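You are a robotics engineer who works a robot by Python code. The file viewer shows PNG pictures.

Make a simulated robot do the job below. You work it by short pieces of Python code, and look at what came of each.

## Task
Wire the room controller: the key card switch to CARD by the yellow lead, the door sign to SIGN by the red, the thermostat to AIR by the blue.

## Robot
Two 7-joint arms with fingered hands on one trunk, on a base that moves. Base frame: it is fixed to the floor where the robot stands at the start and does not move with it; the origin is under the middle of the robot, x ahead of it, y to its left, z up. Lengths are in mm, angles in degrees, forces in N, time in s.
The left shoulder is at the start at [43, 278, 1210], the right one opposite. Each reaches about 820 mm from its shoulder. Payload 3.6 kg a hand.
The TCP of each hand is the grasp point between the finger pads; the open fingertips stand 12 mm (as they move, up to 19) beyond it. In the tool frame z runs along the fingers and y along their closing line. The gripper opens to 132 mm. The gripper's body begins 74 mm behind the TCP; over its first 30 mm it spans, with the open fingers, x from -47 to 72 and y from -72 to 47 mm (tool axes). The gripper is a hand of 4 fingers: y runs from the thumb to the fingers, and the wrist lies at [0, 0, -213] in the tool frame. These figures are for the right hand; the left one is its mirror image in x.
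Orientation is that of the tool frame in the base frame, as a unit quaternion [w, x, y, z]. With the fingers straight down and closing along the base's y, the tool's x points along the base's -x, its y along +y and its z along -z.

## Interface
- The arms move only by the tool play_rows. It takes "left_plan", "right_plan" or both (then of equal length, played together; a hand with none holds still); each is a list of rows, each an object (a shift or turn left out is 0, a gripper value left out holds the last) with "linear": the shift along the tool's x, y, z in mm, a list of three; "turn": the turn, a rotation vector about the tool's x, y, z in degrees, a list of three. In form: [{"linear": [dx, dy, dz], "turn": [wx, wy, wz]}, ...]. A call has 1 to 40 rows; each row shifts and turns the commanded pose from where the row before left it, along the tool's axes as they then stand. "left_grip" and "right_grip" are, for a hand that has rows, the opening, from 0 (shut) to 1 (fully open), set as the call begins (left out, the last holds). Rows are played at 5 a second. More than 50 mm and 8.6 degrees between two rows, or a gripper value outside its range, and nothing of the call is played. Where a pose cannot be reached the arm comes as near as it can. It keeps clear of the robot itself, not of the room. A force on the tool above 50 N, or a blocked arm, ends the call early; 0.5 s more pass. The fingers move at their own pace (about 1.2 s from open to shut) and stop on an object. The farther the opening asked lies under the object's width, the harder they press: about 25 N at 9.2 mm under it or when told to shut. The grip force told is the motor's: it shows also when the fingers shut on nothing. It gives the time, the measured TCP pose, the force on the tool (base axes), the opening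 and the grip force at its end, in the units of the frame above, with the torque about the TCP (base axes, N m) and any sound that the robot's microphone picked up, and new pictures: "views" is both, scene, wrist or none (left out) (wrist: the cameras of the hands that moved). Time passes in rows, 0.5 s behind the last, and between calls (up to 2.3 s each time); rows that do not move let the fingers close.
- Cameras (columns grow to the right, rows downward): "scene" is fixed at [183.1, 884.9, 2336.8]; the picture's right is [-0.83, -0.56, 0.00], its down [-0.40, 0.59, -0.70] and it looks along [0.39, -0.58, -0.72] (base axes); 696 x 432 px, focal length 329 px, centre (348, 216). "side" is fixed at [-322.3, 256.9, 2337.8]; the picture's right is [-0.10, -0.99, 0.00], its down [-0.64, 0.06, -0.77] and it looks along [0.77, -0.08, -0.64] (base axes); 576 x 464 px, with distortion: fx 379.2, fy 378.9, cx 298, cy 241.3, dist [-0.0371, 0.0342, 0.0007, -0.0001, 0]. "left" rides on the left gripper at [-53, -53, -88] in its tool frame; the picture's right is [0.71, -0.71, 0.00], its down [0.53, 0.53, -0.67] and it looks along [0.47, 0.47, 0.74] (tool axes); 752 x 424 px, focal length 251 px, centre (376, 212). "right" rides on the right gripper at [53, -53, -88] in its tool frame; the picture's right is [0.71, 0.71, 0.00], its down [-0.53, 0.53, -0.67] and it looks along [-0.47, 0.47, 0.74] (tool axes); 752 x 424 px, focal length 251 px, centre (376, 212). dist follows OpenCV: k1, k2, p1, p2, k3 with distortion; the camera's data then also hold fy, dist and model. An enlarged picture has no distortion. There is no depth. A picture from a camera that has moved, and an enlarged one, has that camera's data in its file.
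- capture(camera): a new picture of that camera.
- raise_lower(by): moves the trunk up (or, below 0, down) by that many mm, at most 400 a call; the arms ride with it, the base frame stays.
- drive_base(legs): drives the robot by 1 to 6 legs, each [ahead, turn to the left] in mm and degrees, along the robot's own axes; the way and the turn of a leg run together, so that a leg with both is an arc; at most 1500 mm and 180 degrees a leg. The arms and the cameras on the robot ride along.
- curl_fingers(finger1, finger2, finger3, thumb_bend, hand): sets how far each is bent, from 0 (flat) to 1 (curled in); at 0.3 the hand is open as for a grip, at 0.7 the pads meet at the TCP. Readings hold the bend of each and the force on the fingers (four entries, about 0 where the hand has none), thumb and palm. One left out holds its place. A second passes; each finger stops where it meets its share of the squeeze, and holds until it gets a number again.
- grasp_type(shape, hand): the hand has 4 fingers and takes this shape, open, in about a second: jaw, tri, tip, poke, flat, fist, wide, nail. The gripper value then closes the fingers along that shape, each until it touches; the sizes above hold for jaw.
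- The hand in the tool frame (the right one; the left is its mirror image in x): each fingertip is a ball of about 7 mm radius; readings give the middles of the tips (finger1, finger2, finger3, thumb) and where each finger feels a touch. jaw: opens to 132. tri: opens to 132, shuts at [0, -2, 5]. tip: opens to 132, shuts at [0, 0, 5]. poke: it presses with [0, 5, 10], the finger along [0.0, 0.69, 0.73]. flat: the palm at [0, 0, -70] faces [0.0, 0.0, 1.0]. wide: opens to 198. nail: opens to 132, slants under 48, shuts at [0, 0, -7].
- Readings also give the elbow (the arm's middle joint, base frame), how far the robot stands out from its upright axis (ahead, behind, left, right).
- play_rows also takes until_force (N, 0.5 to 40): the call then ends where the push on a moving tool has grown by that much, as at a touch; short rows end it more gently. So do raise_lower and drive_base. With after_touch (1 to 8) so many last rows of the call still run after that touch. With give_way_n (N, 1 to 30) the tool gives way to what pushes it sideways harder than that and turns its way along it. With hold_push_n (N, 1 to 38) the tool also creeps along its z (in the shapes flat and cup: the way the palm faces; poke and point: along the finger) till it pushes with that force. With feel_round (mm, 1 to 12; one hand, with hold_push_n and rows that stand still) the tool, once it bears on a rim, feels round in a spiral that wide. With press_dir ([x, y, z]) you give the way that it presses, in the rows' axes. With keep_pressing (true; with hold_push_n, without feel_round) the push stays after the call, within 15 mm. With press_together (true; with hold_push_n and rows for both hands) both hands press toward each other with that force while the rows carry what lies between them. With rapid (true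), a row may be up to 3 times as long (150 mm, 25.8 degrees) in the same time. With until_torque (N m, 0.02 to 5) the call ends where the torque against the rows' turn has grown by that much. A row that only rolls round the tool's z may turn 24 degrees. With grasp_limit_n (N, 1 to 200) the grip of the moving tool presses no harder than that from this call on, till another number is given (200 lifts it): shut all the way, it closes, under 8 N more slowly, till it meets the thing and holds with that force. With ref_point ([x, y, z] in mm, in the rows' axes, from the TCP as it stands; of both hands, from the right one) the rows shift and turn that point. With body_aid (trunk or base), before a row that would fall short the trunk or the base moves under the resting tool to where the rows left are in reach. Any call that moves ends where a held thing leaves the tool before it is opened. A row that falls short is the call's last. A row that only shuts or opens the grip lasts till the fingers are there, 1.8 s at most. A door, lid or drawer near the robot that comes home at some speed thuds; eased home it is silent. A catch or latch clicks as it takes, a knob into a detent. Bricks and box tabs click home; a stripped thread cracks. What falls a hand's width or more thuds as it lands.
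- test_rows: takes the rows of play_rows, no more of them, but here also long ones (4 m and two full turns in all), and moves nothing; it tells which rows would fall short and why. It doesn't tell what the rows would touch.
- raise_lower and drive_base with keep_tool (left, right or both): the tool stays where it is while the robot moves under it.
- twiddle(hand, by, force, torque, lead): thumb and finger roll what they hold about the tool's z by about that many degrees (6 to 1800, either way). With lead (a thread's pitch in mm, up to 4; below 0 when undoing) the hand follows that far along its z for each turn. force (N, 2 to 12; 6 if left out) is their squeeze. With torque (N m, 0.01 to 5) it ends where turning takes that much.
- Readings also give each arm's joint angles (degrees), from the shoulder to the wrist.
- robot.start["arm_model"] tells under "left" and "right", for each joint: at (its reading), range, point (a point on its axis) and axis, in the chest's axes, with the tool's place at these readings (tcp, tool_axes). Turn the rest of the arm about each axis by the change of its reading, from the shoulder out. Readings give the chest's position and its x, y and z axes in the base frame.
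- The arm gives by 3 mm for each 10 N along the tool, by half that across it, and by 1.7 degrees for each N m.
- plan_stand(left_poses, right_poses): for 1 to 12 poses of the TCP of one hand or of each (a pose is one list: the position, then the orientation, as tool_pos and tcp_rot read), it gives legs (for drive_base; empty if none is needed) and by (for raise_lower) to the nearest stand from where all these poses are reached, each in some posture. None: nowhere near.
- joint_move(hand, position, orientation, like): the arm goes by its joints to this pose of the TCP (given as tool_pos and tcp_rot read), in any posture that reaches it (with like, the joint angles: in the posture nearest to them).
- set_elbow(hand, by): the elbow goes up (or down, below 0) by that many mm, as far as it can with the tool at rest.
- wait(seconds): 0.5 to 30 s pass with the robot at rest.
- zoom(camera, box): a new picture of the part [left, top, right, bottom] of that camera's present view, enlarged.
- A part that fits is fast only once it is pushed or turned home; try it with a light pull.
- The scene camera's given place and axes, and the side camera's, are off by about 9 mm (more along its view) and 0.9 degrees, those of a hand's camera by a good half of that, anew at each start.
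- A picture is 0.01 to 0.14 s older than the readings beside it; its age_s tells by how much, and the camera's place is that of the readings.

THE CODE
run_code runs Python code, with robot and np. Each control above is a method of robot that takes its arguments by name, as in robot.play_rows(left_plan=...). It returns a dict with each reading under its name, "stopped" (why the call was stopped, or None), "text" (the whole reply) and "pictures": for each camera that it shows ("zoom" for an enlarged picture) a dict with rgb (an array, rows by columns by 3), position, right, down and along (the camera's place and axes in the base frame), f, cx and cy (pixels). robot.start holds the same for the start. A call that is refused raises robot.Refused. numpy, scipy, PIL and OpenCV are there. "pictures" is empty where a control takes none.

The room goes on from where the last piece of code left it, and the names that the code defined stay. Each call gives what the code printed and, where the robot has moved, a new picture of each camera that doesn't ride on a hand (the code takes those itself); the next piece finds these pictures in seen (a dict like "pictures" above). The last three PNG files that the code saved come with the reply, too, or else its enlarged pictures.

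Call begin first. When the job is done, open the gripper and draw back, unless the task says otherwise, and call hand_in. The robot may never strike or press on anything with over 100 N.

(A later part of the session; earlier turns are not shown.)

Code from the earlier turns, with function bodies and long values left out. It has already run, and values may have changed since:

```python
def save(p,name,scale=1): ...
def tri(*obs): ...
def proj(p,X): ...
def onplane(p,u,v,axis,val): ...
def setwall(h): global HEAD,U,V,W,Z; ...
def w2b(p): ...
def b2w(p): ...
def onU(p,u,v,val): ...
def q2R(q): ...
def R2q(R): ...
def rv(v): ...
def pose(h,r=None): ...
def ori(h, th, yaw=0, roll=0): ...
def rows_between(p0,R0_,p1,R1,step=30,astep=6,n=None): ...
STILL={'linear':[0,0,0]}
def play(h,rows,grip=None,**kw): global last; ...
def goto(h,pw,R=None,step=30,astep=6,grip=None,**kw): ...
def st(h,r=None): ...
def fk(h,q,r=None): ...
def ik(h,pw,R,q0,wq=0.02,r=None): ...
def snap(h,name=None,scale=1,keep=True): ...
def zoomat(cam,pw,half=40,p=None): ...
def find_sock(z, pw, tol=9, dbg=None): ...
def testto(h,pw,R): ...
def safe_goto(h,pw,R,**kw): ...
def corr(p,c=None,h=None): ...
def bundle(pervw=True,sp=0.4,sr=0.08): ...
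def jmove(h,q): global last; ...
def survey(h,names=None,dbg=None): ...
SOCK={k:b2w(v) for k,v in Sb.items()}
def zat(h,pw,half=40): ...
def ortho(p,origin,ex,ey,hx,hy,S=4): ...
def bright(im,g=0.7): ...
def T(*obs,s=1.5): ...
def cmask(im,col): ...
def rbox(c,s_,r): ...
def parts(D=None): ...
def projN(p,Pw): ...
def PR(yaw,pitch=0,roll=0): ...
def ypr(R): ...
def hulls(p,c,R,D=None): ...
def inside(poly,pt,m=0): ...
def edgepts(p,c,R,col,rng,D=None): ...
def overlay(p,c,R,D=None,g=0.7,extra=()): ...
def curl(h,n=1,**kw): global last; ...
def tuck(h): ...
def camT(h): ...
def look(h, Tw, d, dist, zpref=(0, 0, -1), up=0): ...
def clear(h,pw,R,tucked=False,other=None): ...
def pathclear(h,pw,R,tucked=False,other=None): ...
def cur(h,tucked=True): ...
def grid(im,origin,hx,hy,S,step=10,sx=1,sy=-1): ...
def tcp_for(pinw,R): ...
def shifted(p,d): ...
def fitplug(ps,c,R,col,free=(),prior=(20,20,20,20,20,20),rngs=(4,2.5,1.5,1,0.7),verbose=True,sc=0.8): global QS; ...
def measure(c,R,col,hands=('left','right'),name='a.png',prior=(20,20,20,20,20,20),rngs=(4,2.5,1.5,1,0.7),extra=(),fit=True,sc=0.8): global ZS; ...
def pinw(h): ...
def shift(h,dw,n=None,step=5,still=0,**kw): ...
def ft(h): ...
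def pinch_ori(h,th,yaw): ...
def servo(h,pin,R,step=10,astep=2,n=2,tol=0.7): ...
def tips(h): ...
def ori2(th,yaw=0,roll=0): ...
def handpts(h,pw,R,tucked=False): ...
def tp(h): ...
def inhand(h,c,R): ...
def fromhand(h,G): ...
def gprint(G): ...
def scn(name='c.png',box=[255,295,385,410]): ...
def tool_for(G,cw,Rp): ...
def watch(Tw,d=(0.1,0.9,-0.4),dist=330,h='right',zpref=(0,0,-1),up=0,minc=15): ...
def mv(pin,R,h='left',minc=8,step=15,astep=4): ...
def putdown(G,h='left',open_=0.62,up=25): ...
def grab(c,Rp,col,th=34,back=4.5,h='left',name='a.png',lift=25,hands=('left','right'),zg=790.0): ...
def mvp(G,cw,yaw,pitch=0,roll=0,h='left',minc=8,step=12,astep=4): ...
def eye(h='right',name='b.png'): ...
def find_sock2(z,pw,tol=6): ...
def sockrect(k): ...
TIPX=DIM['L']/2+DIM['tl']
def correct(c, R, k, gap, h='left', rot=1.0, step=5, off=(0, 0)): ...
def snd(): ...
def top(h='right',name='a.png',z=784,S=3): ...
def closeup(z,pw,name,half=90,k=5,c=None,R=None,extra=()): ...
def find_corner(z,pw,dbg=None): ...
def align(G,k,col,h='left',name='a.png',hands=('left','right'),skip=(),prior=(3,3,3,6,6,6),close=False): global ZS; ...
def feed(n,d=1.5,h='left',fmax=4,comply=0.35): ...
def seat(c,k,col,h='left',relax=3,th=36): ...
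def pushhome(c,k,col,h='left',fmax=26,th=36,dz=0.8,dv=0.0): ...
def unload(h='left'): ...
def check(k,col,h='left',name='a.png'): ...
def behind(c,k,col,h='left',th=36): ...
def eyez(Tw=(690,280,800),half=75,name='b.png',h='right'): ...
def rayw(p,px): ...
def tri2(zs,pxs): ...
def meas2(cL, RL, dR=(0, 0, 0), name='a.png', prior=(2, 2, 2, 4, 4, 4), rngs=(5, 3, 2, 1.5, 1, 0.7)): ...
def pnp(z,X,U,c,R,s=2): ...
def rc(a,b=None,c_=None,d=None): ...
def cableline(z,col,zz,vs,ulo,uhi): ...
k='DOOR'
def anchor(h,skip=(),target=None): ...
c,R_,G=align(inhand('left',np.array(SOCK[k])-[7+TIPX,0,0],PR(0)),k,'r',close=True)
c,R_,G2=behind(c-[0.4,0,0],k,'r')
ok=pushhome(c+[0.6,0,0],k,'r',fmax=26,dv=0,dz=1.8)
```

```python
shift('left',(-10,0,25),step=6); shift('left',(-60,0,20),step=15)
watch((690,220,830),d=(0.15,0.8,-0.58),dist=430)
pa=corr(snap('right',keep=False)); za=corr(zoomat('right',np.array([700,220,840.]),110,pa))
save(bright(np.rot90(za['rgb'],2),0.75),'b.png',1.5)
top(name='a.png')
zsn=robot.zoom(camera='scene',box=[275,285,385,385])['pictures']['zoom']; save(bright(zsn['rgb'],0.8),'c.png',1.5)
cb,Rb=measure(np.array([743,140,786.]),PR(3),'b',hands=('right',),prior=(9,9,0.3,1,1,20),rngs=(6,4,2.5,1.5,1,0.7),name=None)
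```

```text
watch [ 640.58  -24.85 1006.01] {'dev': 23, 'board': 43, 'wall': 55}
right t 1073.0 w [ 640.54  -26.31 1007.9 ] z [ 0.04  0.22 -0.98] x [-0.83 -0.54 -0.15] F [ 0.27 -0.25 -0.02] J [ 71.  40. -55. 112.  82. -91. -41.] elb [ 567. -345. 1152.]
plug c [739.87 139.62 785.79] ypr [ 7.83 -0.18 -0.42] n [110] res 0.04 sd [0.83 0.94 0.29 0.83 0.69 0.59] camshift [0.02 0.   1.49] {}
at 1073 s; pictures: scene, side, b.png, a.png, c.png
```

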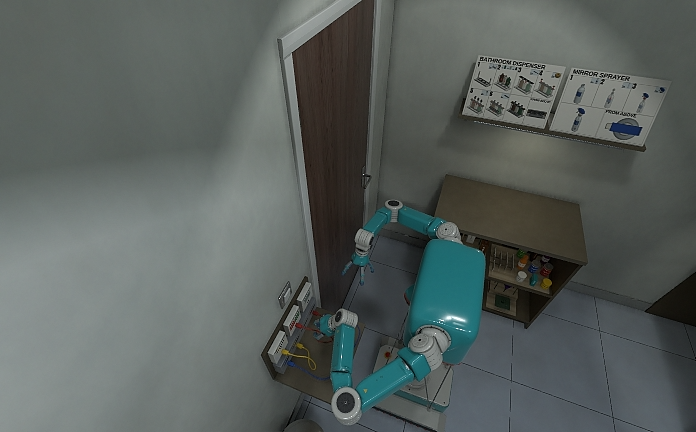

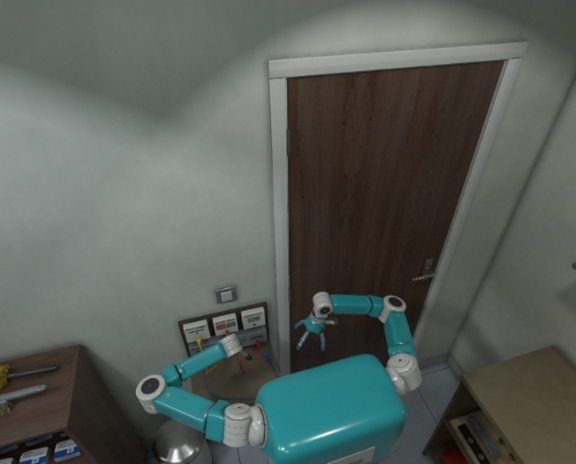

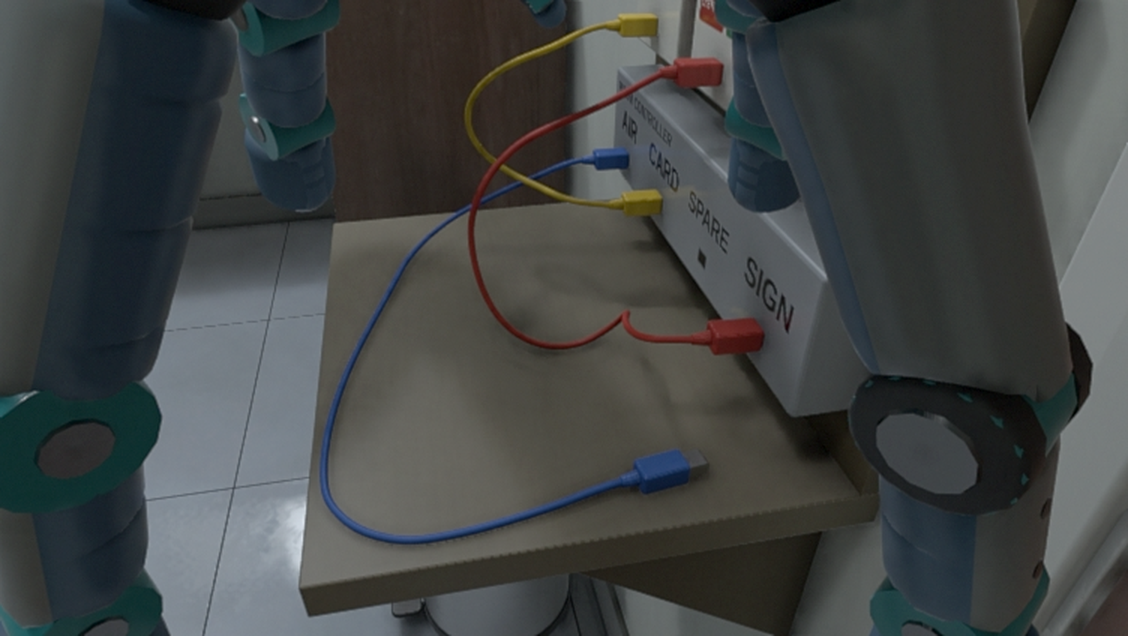

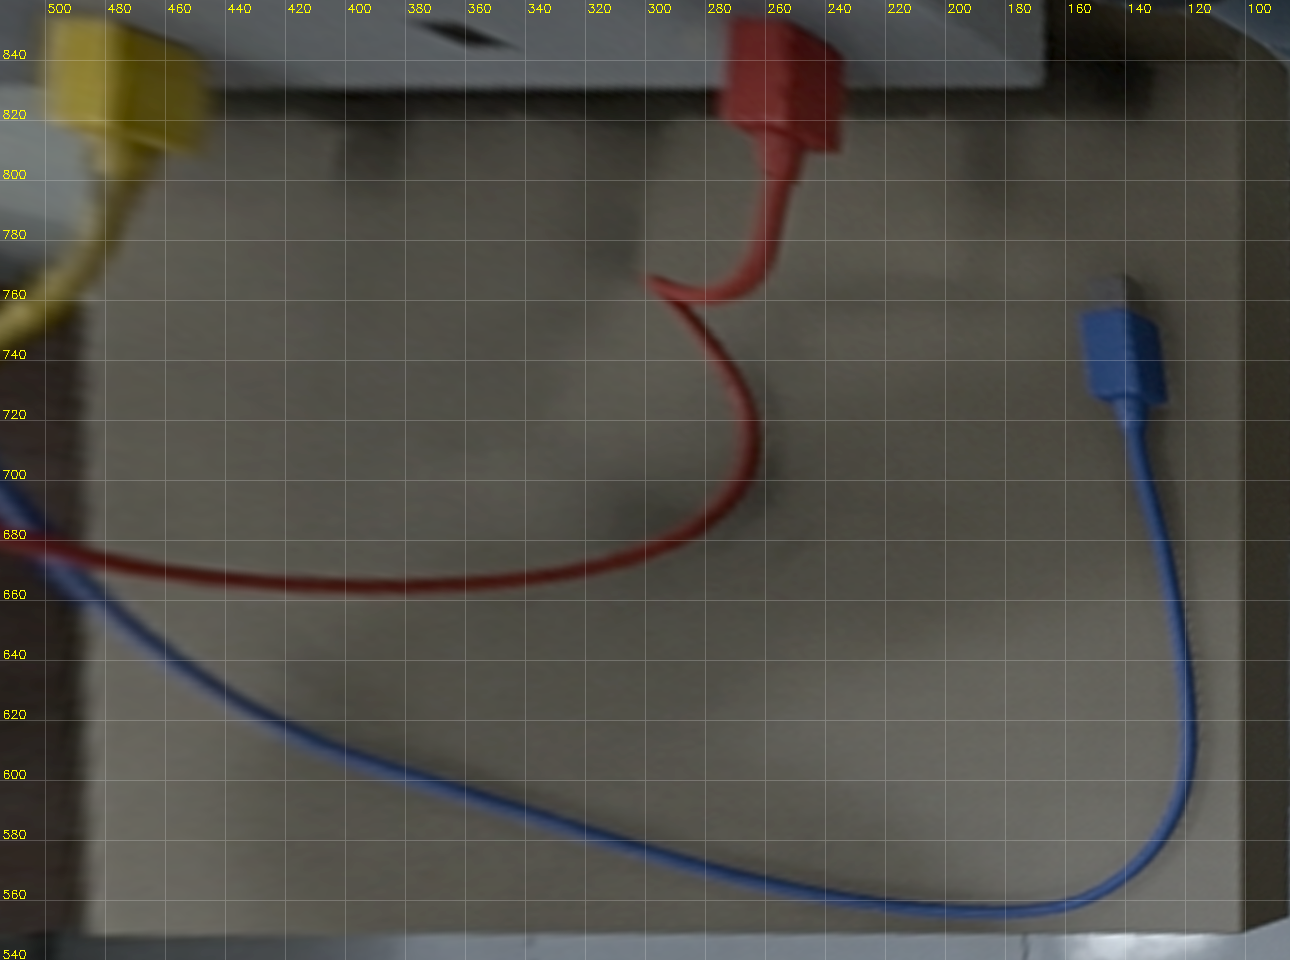

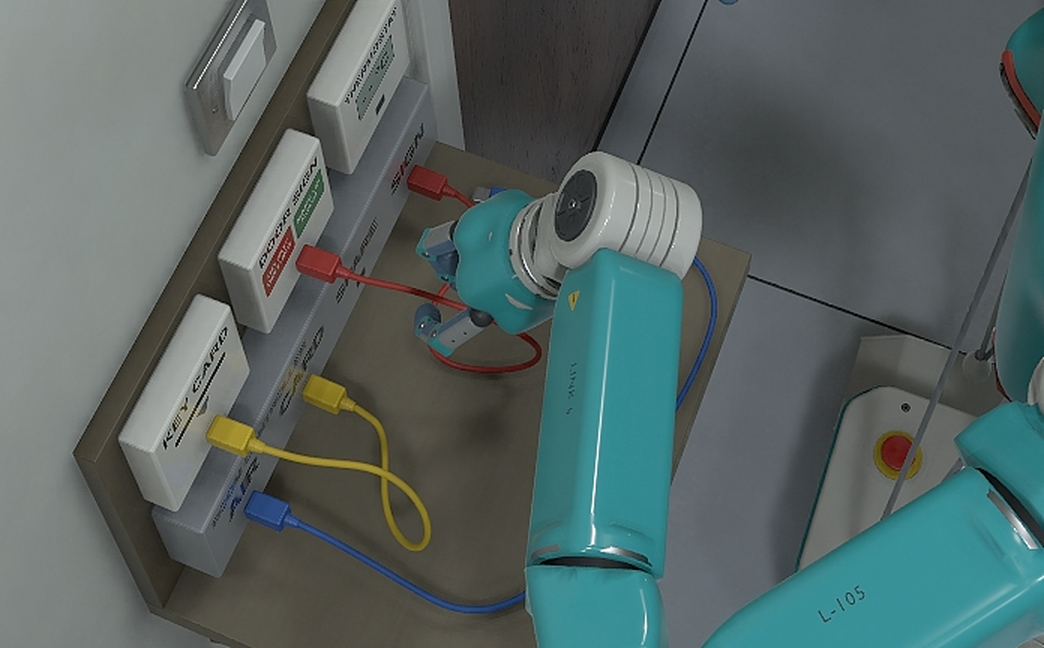

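```python
watch((735,140,795),d=(0.15,0.85,-0.5),dist=370)
curl('left',1,finger1=0.63,finger3=0.63)
mv([680,170,1000],ori2(36,0),step=15)
mv([670,132,930],ori2(36,4),step=15)
mv([680,131,825],ori2(37,7.8),step=12)
mv([722,137,812],ori2(37,7.8),step=6)
cb,Rb=measure(cb,PR(7.8),'b',prior=(9,9,1,3,3,20))
eyez((730,170,815),60,'b.png'); scn('c.png',[295,290,365,345])
```

```text
watch [694.54 -69.43 916.69] {'frame': 74, 'wall': 87, 'dev': 144}
right t 1075.0 w [692.54 -69.12 915.  ] z [ 0.05  0.3  -0.95] x [-0.81 -0.54 -0.22] F [-0.02  0.06  0.04] J [ 59.  44. -57. 102.  76. -78. -60.] elb [ 538. -384. 1102.]
{'dev': 101, 'board': 122, 'switch': 126} left t 1078.3 w [ 677.26  170.46 1006.  ] z [ 0.59  0.   -0.81] x [0. 1. 0.] F [0.31 0.04 0.  ] J [  69.   42.  -64.  127.   45. -100.   90.] elb [ 552.  457. 1144.]
{'other': 79, 'dev': 124, 'ctrl': 125} left t 1080.0 w [668.71 131.38 932.6 ] z [ 0.59  0.04 -0.81] x [-0.07  1.   -0.  ] F [-0.33  0.38  0.6 ] J [  64.   31.  -72.  120.   33. -100.   96.] elb [ 552.  412. 1094.]
{'shelf': 38, 'other': 69, 'ctrl': 109} left t 1082.3 w [674.72 128.87 831.2 ] z [ 0.59  0.08 -0.8 ] x [-0.13  0.99  0.  ] F [ 0.37 -0.18  0.1 ] J [ 57.  26. -81. 107.  21. -91. 101.] elb [ 532.  399. 1046.]
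{'shelf': 25, 'ctrl': 67, 'other': 71} left t 1084.4 w [719.05 138.73 813.6 ] z [ 0.59  0.08 -0.8 ] x [-0.14  0.99 -0.  ] F [ 0.14  0.17 -0.2 ] J [ 58.  26. -80.  98.  22. -83.  97.] elb [ 534.  398. 1051.]
plug c [739.44 139.1  784.85] ypr [ 7.99  0.04 -0.06] n [64, 86] res 0.04 sd [0.61 0.71 0.54 0.69 0.39 0.46] camshift [-0.01  0.36  0.1   0.02 -0.35  0.51] {}
at 1084 s; pictures: scene, side, a.png, b.png, c.png
```

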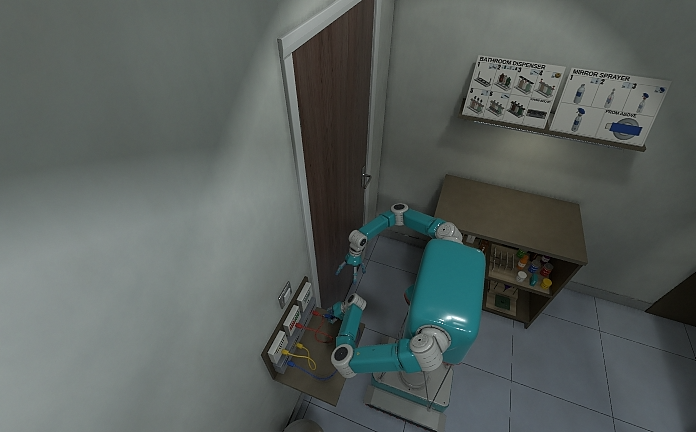

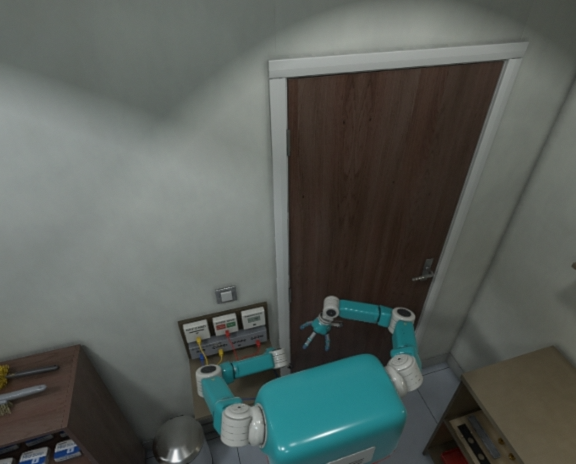

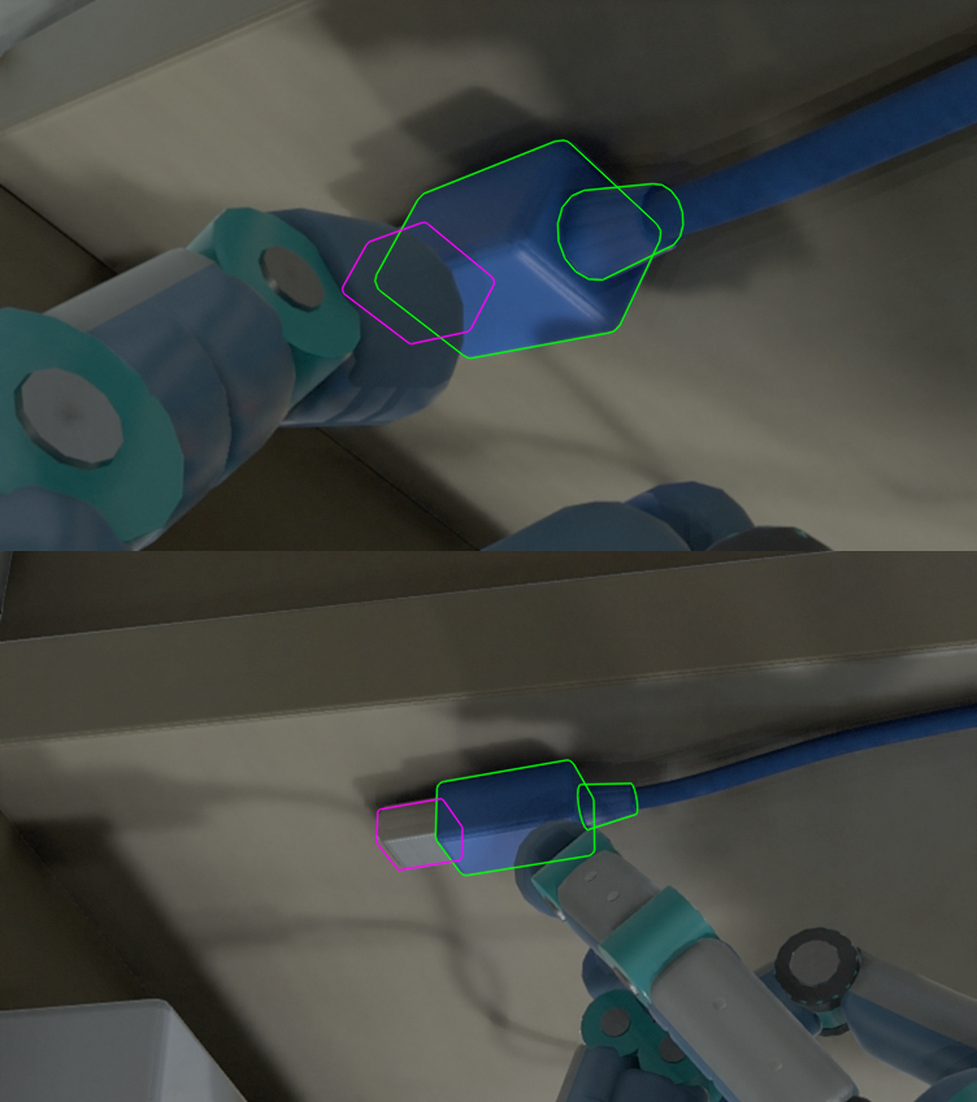

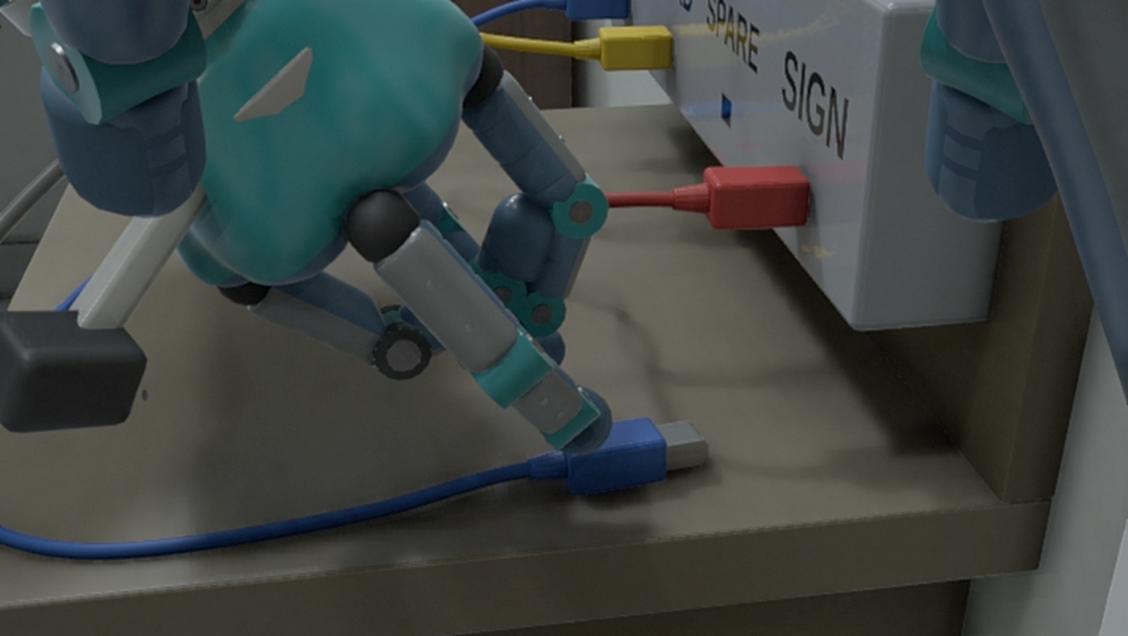

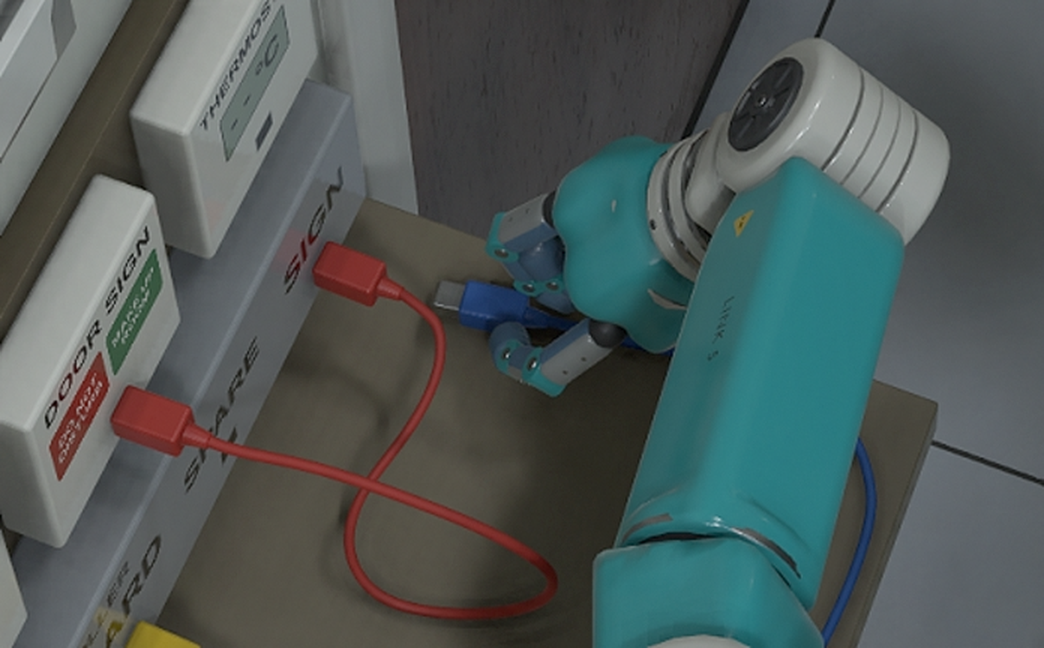

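```python
cb[2]=785.3
G=grab(cb,PR(8),'b',th=38,back=5.5,zg=789.4,lift=15)
```

```text
pin [733.13 139.05 802.07] want [733.99 138.33 801.  ]
est [734.25 138.39 789.38] pin [734.93 138.36 789.27] F [0.04 0.03 0.19] f1 [-18.3, -0.3, 4.8] f3 [19.1, 0.0, 5.1] ff [0.2, 0.0, 0.0, 0.1, 0.0, 0.0] None
pin [734.98 138.14 789.37] F [ 0.06 -0.03  0.07] f1 [-16.9, 0.0, 5.1] f3 [17.0, 0.9, 4.5] ff [0.0, 0.0, 0.0, 0.0, 0.0, 0.1] None
pin [734.83 138.38 789.57] F [0.28 0.11 0.27] f1 [-13.3, 0.3, 4.4] f3 [12.9, 0.5, 5.5] ff [1.6, 0.0, 2.8, 0.1, 0.0, 0.1] [[-7.7, 0.3, 5.7], None, [9.5, -0.7, 7.7], None]
pin [735.03 138.34 789.17] F [-0.08 -0.13  0.24] f1 [-11.8, 0.1, 3.9] f3 [12.6, 0.4, 5.3] ff [7.9, 0.1, 7.9, 0.0, 0.1, 0.1] [[-7.4, 0.9, 4.3], None, [8.2, 0.0, 4.4], None]
pin [737.06 138.31 802.97] F [-0.57  0.24 -0.42] f1 [-11.8, 0.1, 3.9] f3 [12.6, 0.4, 5.3] ff [7.9, 0.0, 7.8, 0.0, 0.1, 0.0] [[-7.8, 0.5, 5.2], None, [8.2, 0.1, 5.0], None]
plug c [739.76 139.06 800.83] ypr [ 5.15  1.53 -1.9 ] n [48, 55] res 0.11 sd [0.67 0.84 0.66 0.76 0.44 0.75] camshift [-0.04  0.66 -0.61  0.17 -0.66  0.49] {}
in hand [0.36 0.86 8.39] tilt 36.7 yaw -3.0 roll -1.8
at 1100 s; pictures: scene, side, a.png
```

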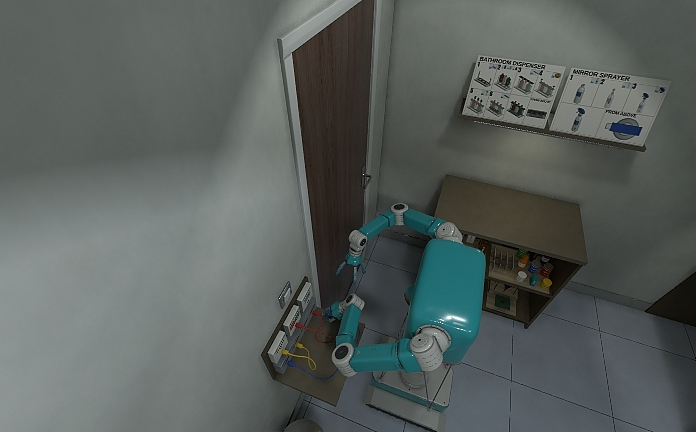

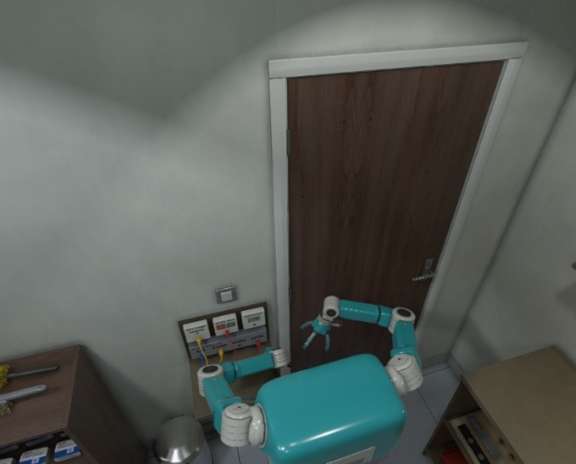

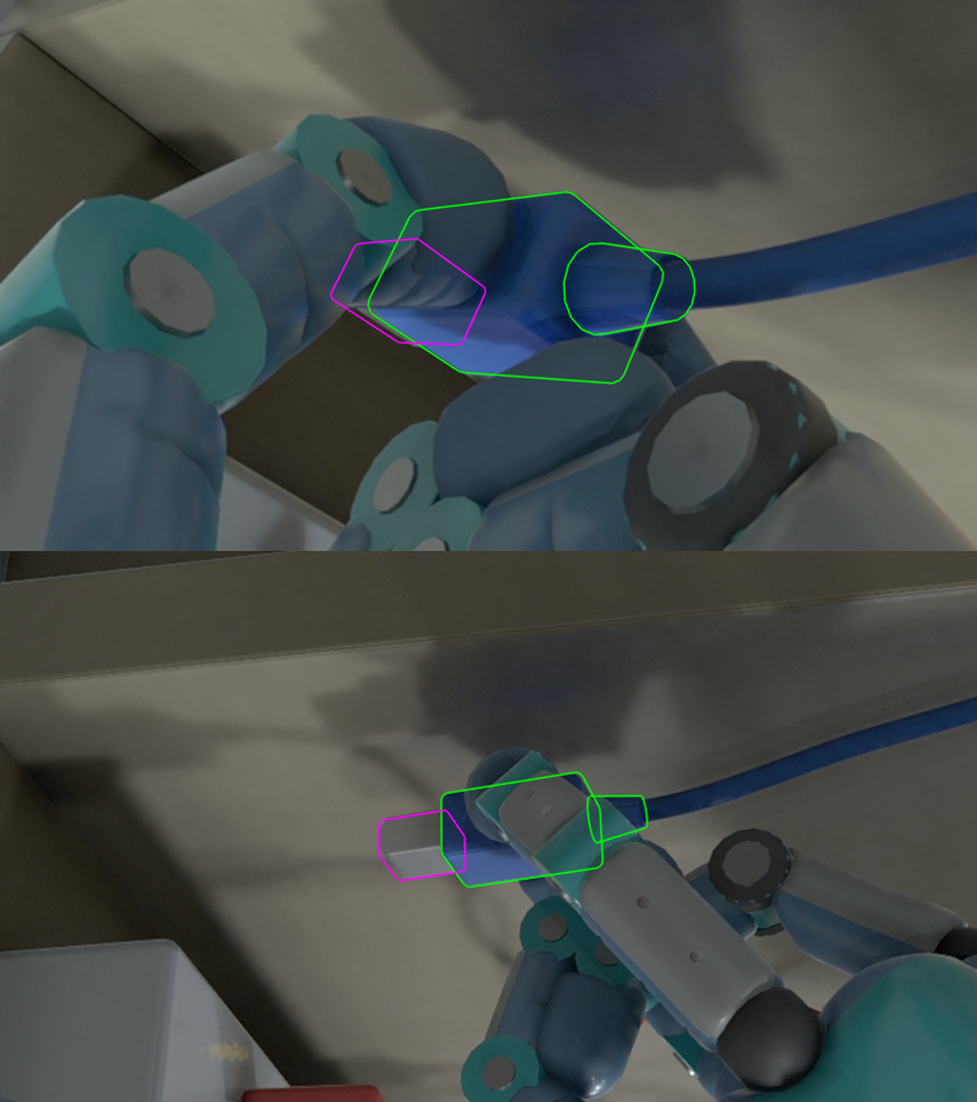

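```python
k='THERMO'
watch((760,150,900),d=(0.25,0.9,-0.33),dist=400)
mvp(G,(725,120,815),3,step=5,astep=2)
mvp(G,(728,120,890),0,step=6,astep=2)
c,R_=measure(*fromhand('left',G),'b',prior=(3,3,3,8,10,8),name=None); G=inhand('left',c,R_); gprint(G)
eyez((690,200,860),100,'c.png')
mvp(G,(745,160,945),0,pitch=max(0,ypr(R_)[1]-2),step=6,astep=2)
mvp(G,(SOCK[k][0]-58,SOCK[k][1],SOCK[k][2]),0,pitch=max(0,ypr(R_)[1]-2),step=6,astep=2)
watch((795,175,945),d=(0.33,0.88,-0.33),dist=335)
play('left',[STILL]*2)
c,R_,G=align(G,k,'b',prior=(3,3,3,6,10,6))
eyez((700,220,890),110,'b.png')
```

```text
watch [687.   -99.92 990.28] {'frame': 76, 'other': 77, 'wall': 89}
right t 1101.1 w [ 687.37 -100.53  989.9 ] z [ 0.13  0.46 -0.88] x [-0.85 -0.4  -0.34] F [0.02 0.06 0.11] J [ 55.  55. -46. 112.  84. -74. -57.] elb [ 507. -436. 1127.]
{'shelf': 16, 'ctrl': 53, 'other': 86} left t 1102.6 w [717.52 117.68 823.4 ] z [ 0.6   0.09 -0.8 ] x [-0.1   0.99  0.03] F [ 1.01 -0.52 -0.1 ] J [ 59.  23. -80.  97.  23. -85.  95.] elb [ 540.  380. 1054.]
{'shelf': 32, 'ctrl': 66, 'dev': 77} left t 1105.6 w [721.64 120.18 895.2 ] z [ 0.6   0.06 -0.8 ] x [-0.06  1.    0.03] F [ 0.06 -0.22 -0.3 ] J [ 65.  28. -75. 105.  31. -90.  91.] elb [ 555.  394. 1089.]
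plug c [729.77 122.61 887.75] ypr [1.03 1.45 0.05] n [45, 59] res 0.09 sd [0.67 0.84 0.63 0.69 0.41 0.78] camshift [-0.42  0.65 -0.54  0.25 -0.76  0.63] {}
in hand [ 1.71  2.11 10.97] tilt 35.4 yaw -2.3 roll -1.9
{'dev': 61, 'ctrl': 62, 'board': 85} left t 1108.5 w [737.01 157.18 953.3 ] z [ 0.58  0.04 -0.81] x [-0.04  1.    0.03] F [0.5  0.41 0.3 ] J [ 68.  36. -69. 110.  39. -90.  85.] elb [ 556.  432. 1127.]
{'dev': 50, 'ctrl': 65, 'board': 73} left t 1109.8 w [750.41 174.46 958.5 ] z [ 0.57  0.05 -0.82] x [-0.04  1.    0.03] F [0.75 0.66 0.1 ] J [ 68.  39. -68. 109.  41. -89.  82.] elb [ 555.  444. 1136.]
watch [ 721.83  -10.29 1013.24] {'frame': 39, 'other': 44, 'wall': 54}
right t 1111.6 w [ 722.89   -8.42 1012.5 ] z [ 0.17  0.45 -0.88] x [-0.88 -0.33 -0.34] F [0.09 0.06 0.27] J [ 66.  40. -51. 102.  77. -76. -45.] elb [ 561. -358. 1130.]
 anchor left ['SPARE'] [-0.18 -0.5  -0.66 -0.04  0.02 -0.01] res 0.02
 anchor right ['SPARE', 'THERMO'] [-0.46 -0.49  0.38 -0.05  0.04  0.06] res 0.08
plug c [756.38 174.51 952.89] ypr [ 2.45 -0.14 -0.43] n [43, 56] res 0.09 sd [0.21 0.33 0.18 0.63 0.3  0.82] camshift [-0.14  0.19  0.3   0.08 -0.1  -0.17] {}
 tip - socket [-31.04   0.86   0.92] ypr [ 2.45 -0.14 -0.43]
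in hand [-0.27  1.29  7.87] tilt 35.2 yaw 0.2 roll -2.2
at 1112 s; pictures: scene, side, c.png, a.png, b.png
```

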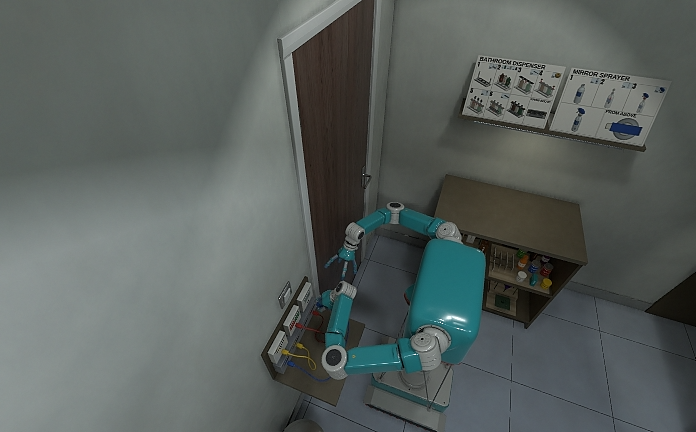

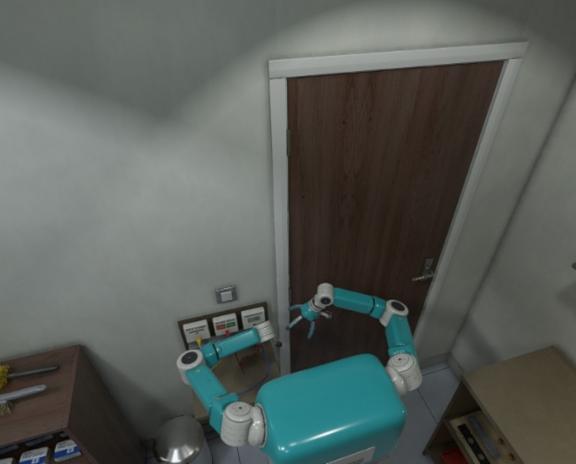

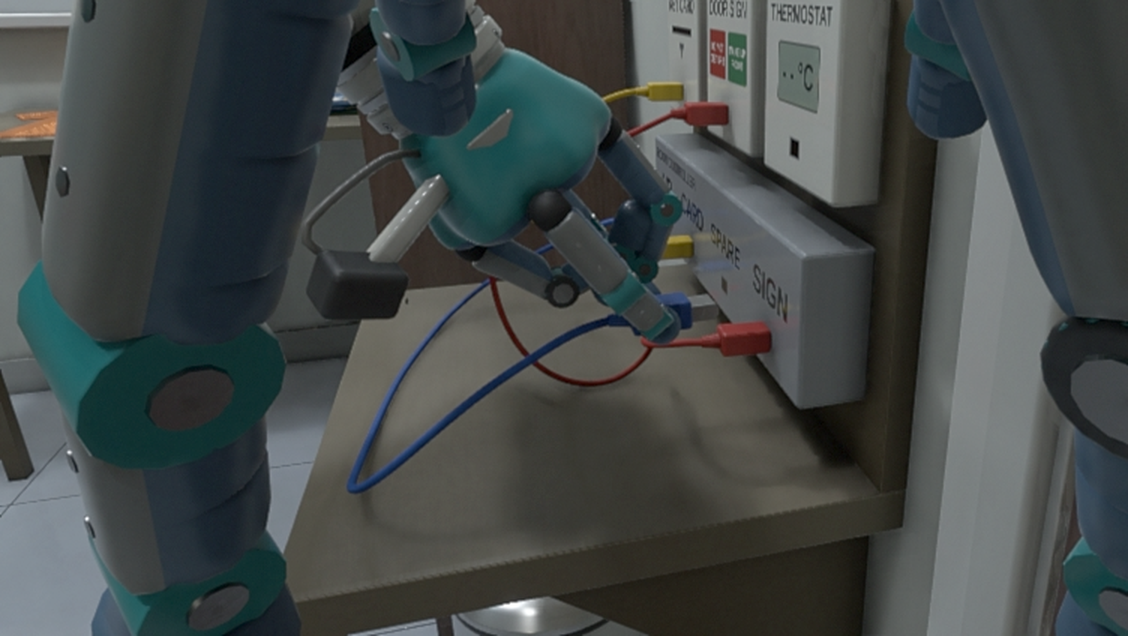

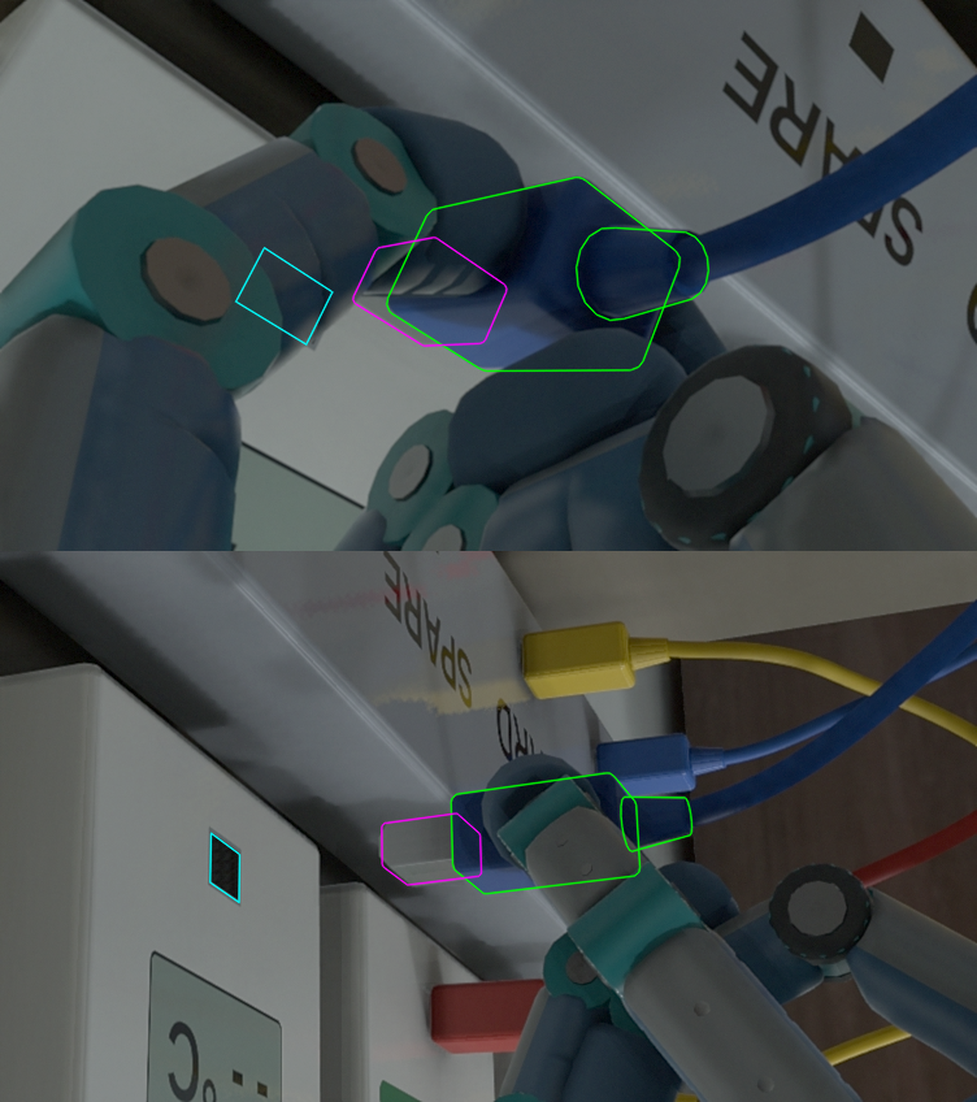

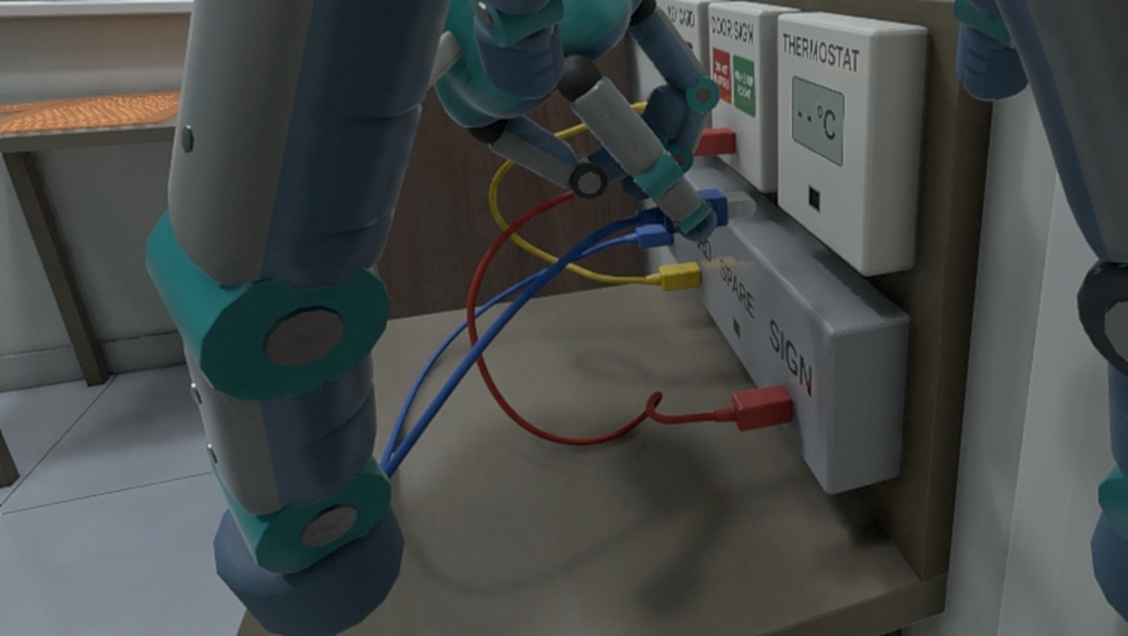

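```python
correct(c,R_,k,7,rot=0.8)
NOCORNER=False
c,R_,G=align(inhand('left',np.array(SOCK[k])-[7+TIPX,0,0],PR(0)),k,'b',close=True)
```

```text
anchor left ['THERMO-corner 8.3 2.9'] [ 0.98 -1.3   1.09  0.01 -0.04 -0.05] res 0.05
 anchor right ['SPARE', 'THERMO'] [-0.43 -0.57  0.4  -0.05  0.05  0.06] res 0.08
plug c [779.13 173.54 952.61] ypr [ 0.71  0.57 -0.42] n [41, 61] res 0.09 sd [0.23 0.34 0.18 0.65 0.3  0.81] camshift [-0.17  0.16  0.05  0.1  -0.09 -0.03] {}
 tip - socket [-8.28 -0.93  0.97] ypr [ 0.71  0.57 -0.42]
in hand [-1.58  2.58  8.58] tilt 34.5 yaw 0.3 roll -2.7
at 1114 s; pictures: scene, side, a.png, b.png
```

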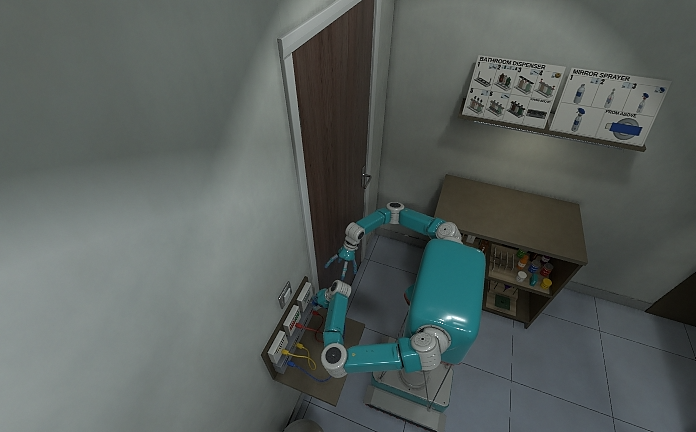

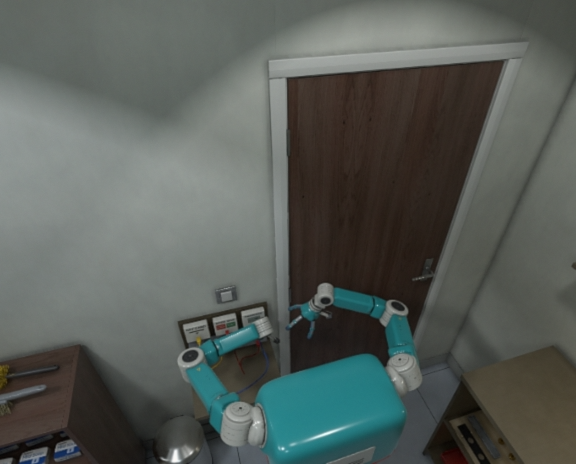

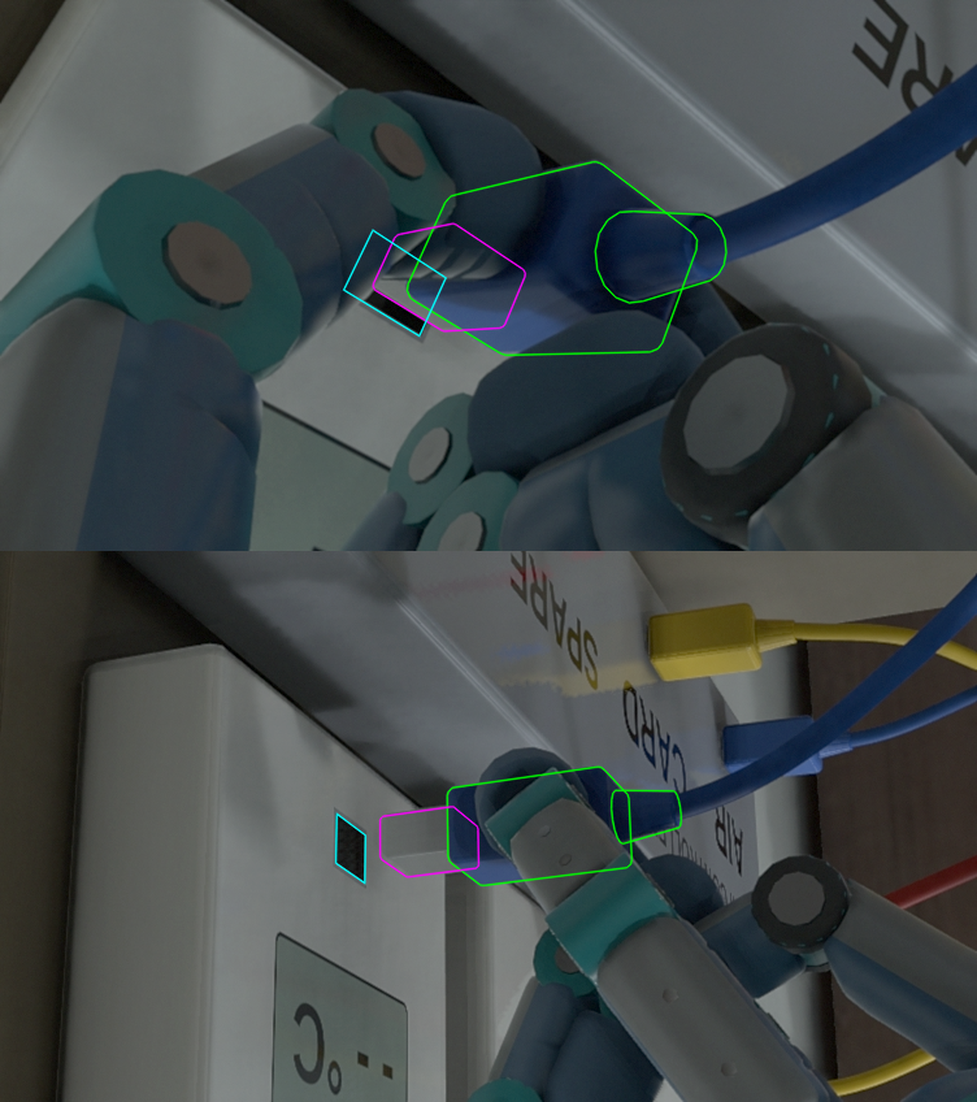

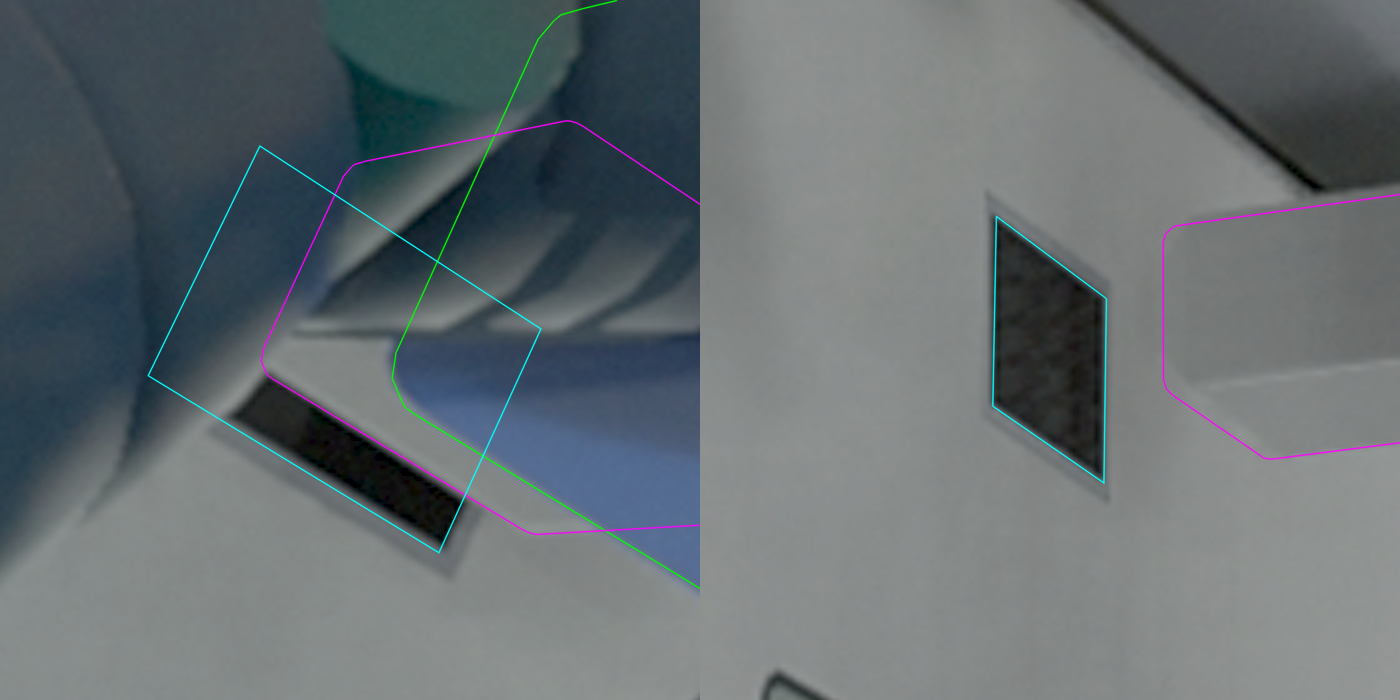

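```python
shift('left',(5.5,0.9,-0.9),step=2,still=2)
feed(10,d=1.5,fmax=5.2)
NOCORNER=True
c,R_,G2=align(G,k,'b',close=True)
```

```text
0 pin [783.58 173.8  952.91] F [ 0.11  0.07 -0.39] ff [7.9, 0.1, 8.1, 0.0, 0.1, 0.1] []
1 pin [784.83 174.86 951.71] F [ 0.03 -0.38 -0.08] ff [8.1, 0.1, 7.9, 0.0, 0.1, 0.1] []
2 pin [786.59 176.43 953.21] F [ 0.01  0.11 -0.38] ff [7.8, 0.0, 8.1, 0.0, 0.0, 0.1] []
3 pin [785.96 174.42 952.91] F [-1.4   0.35 -0.36] ff [7.9, 0.1, 8.4, 0.0, 0.1, 0.0] []
4 pin [788.32 174.93 953.51] F [-2.52  0.93 -0.21] ff [7.7, 0.1, 8.7, 0.1, 0.0, 0.1] []
5 pin [788.63 174.97 952.51] F [-3.27  0.45 -0.23] ff [8.1, 0.1, 8.6, 0.0, 0.0, 0.1] []
6 pin [790.56 173.94 952.81] F [-3.6   0.54  0.02] ff [8.2, 0.1, 8.7, 0.0, 0.1, 0.1] []
7 pin [792.7  174.92 952.8 ] F [-4.7   0.71  0.04] ff [8.1, 0.0, 9.0, 0.0, 0.0, 0.0] []
8 pin [793.08 175.24 953.1 ] F [-5.41  0.12  0.03] ff [8.5, 0.0, 9.0, 0.0, 0.1, 0.0] []
 anchor left [] [0. 0. 0. 0. 0. 0.] res None
 anchor right ['SPARE'] [-0.39  0.17  0.1   0.01  0.02  0.04] res 0.01
plug c [795.28 177.32 950.59] ypr [-0.83  0.59 -0.48] n [41, 58] res 0.08 sd [0.41 0.83 0.35 0.66 0.36 0.82] camshift [-0.32  1.35 -0.63  0.02 -0.08  0.04] {}
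 tip - socket [ 7.87  2.12 -1.04] ypr [-0.83  0.59 -0.48]
in hand [1.97 0.32 8.39] tilt 34.4 yaw -1.0 roll -2.8
at 1125 s; pictures: scene, side, a.png, b.png
```

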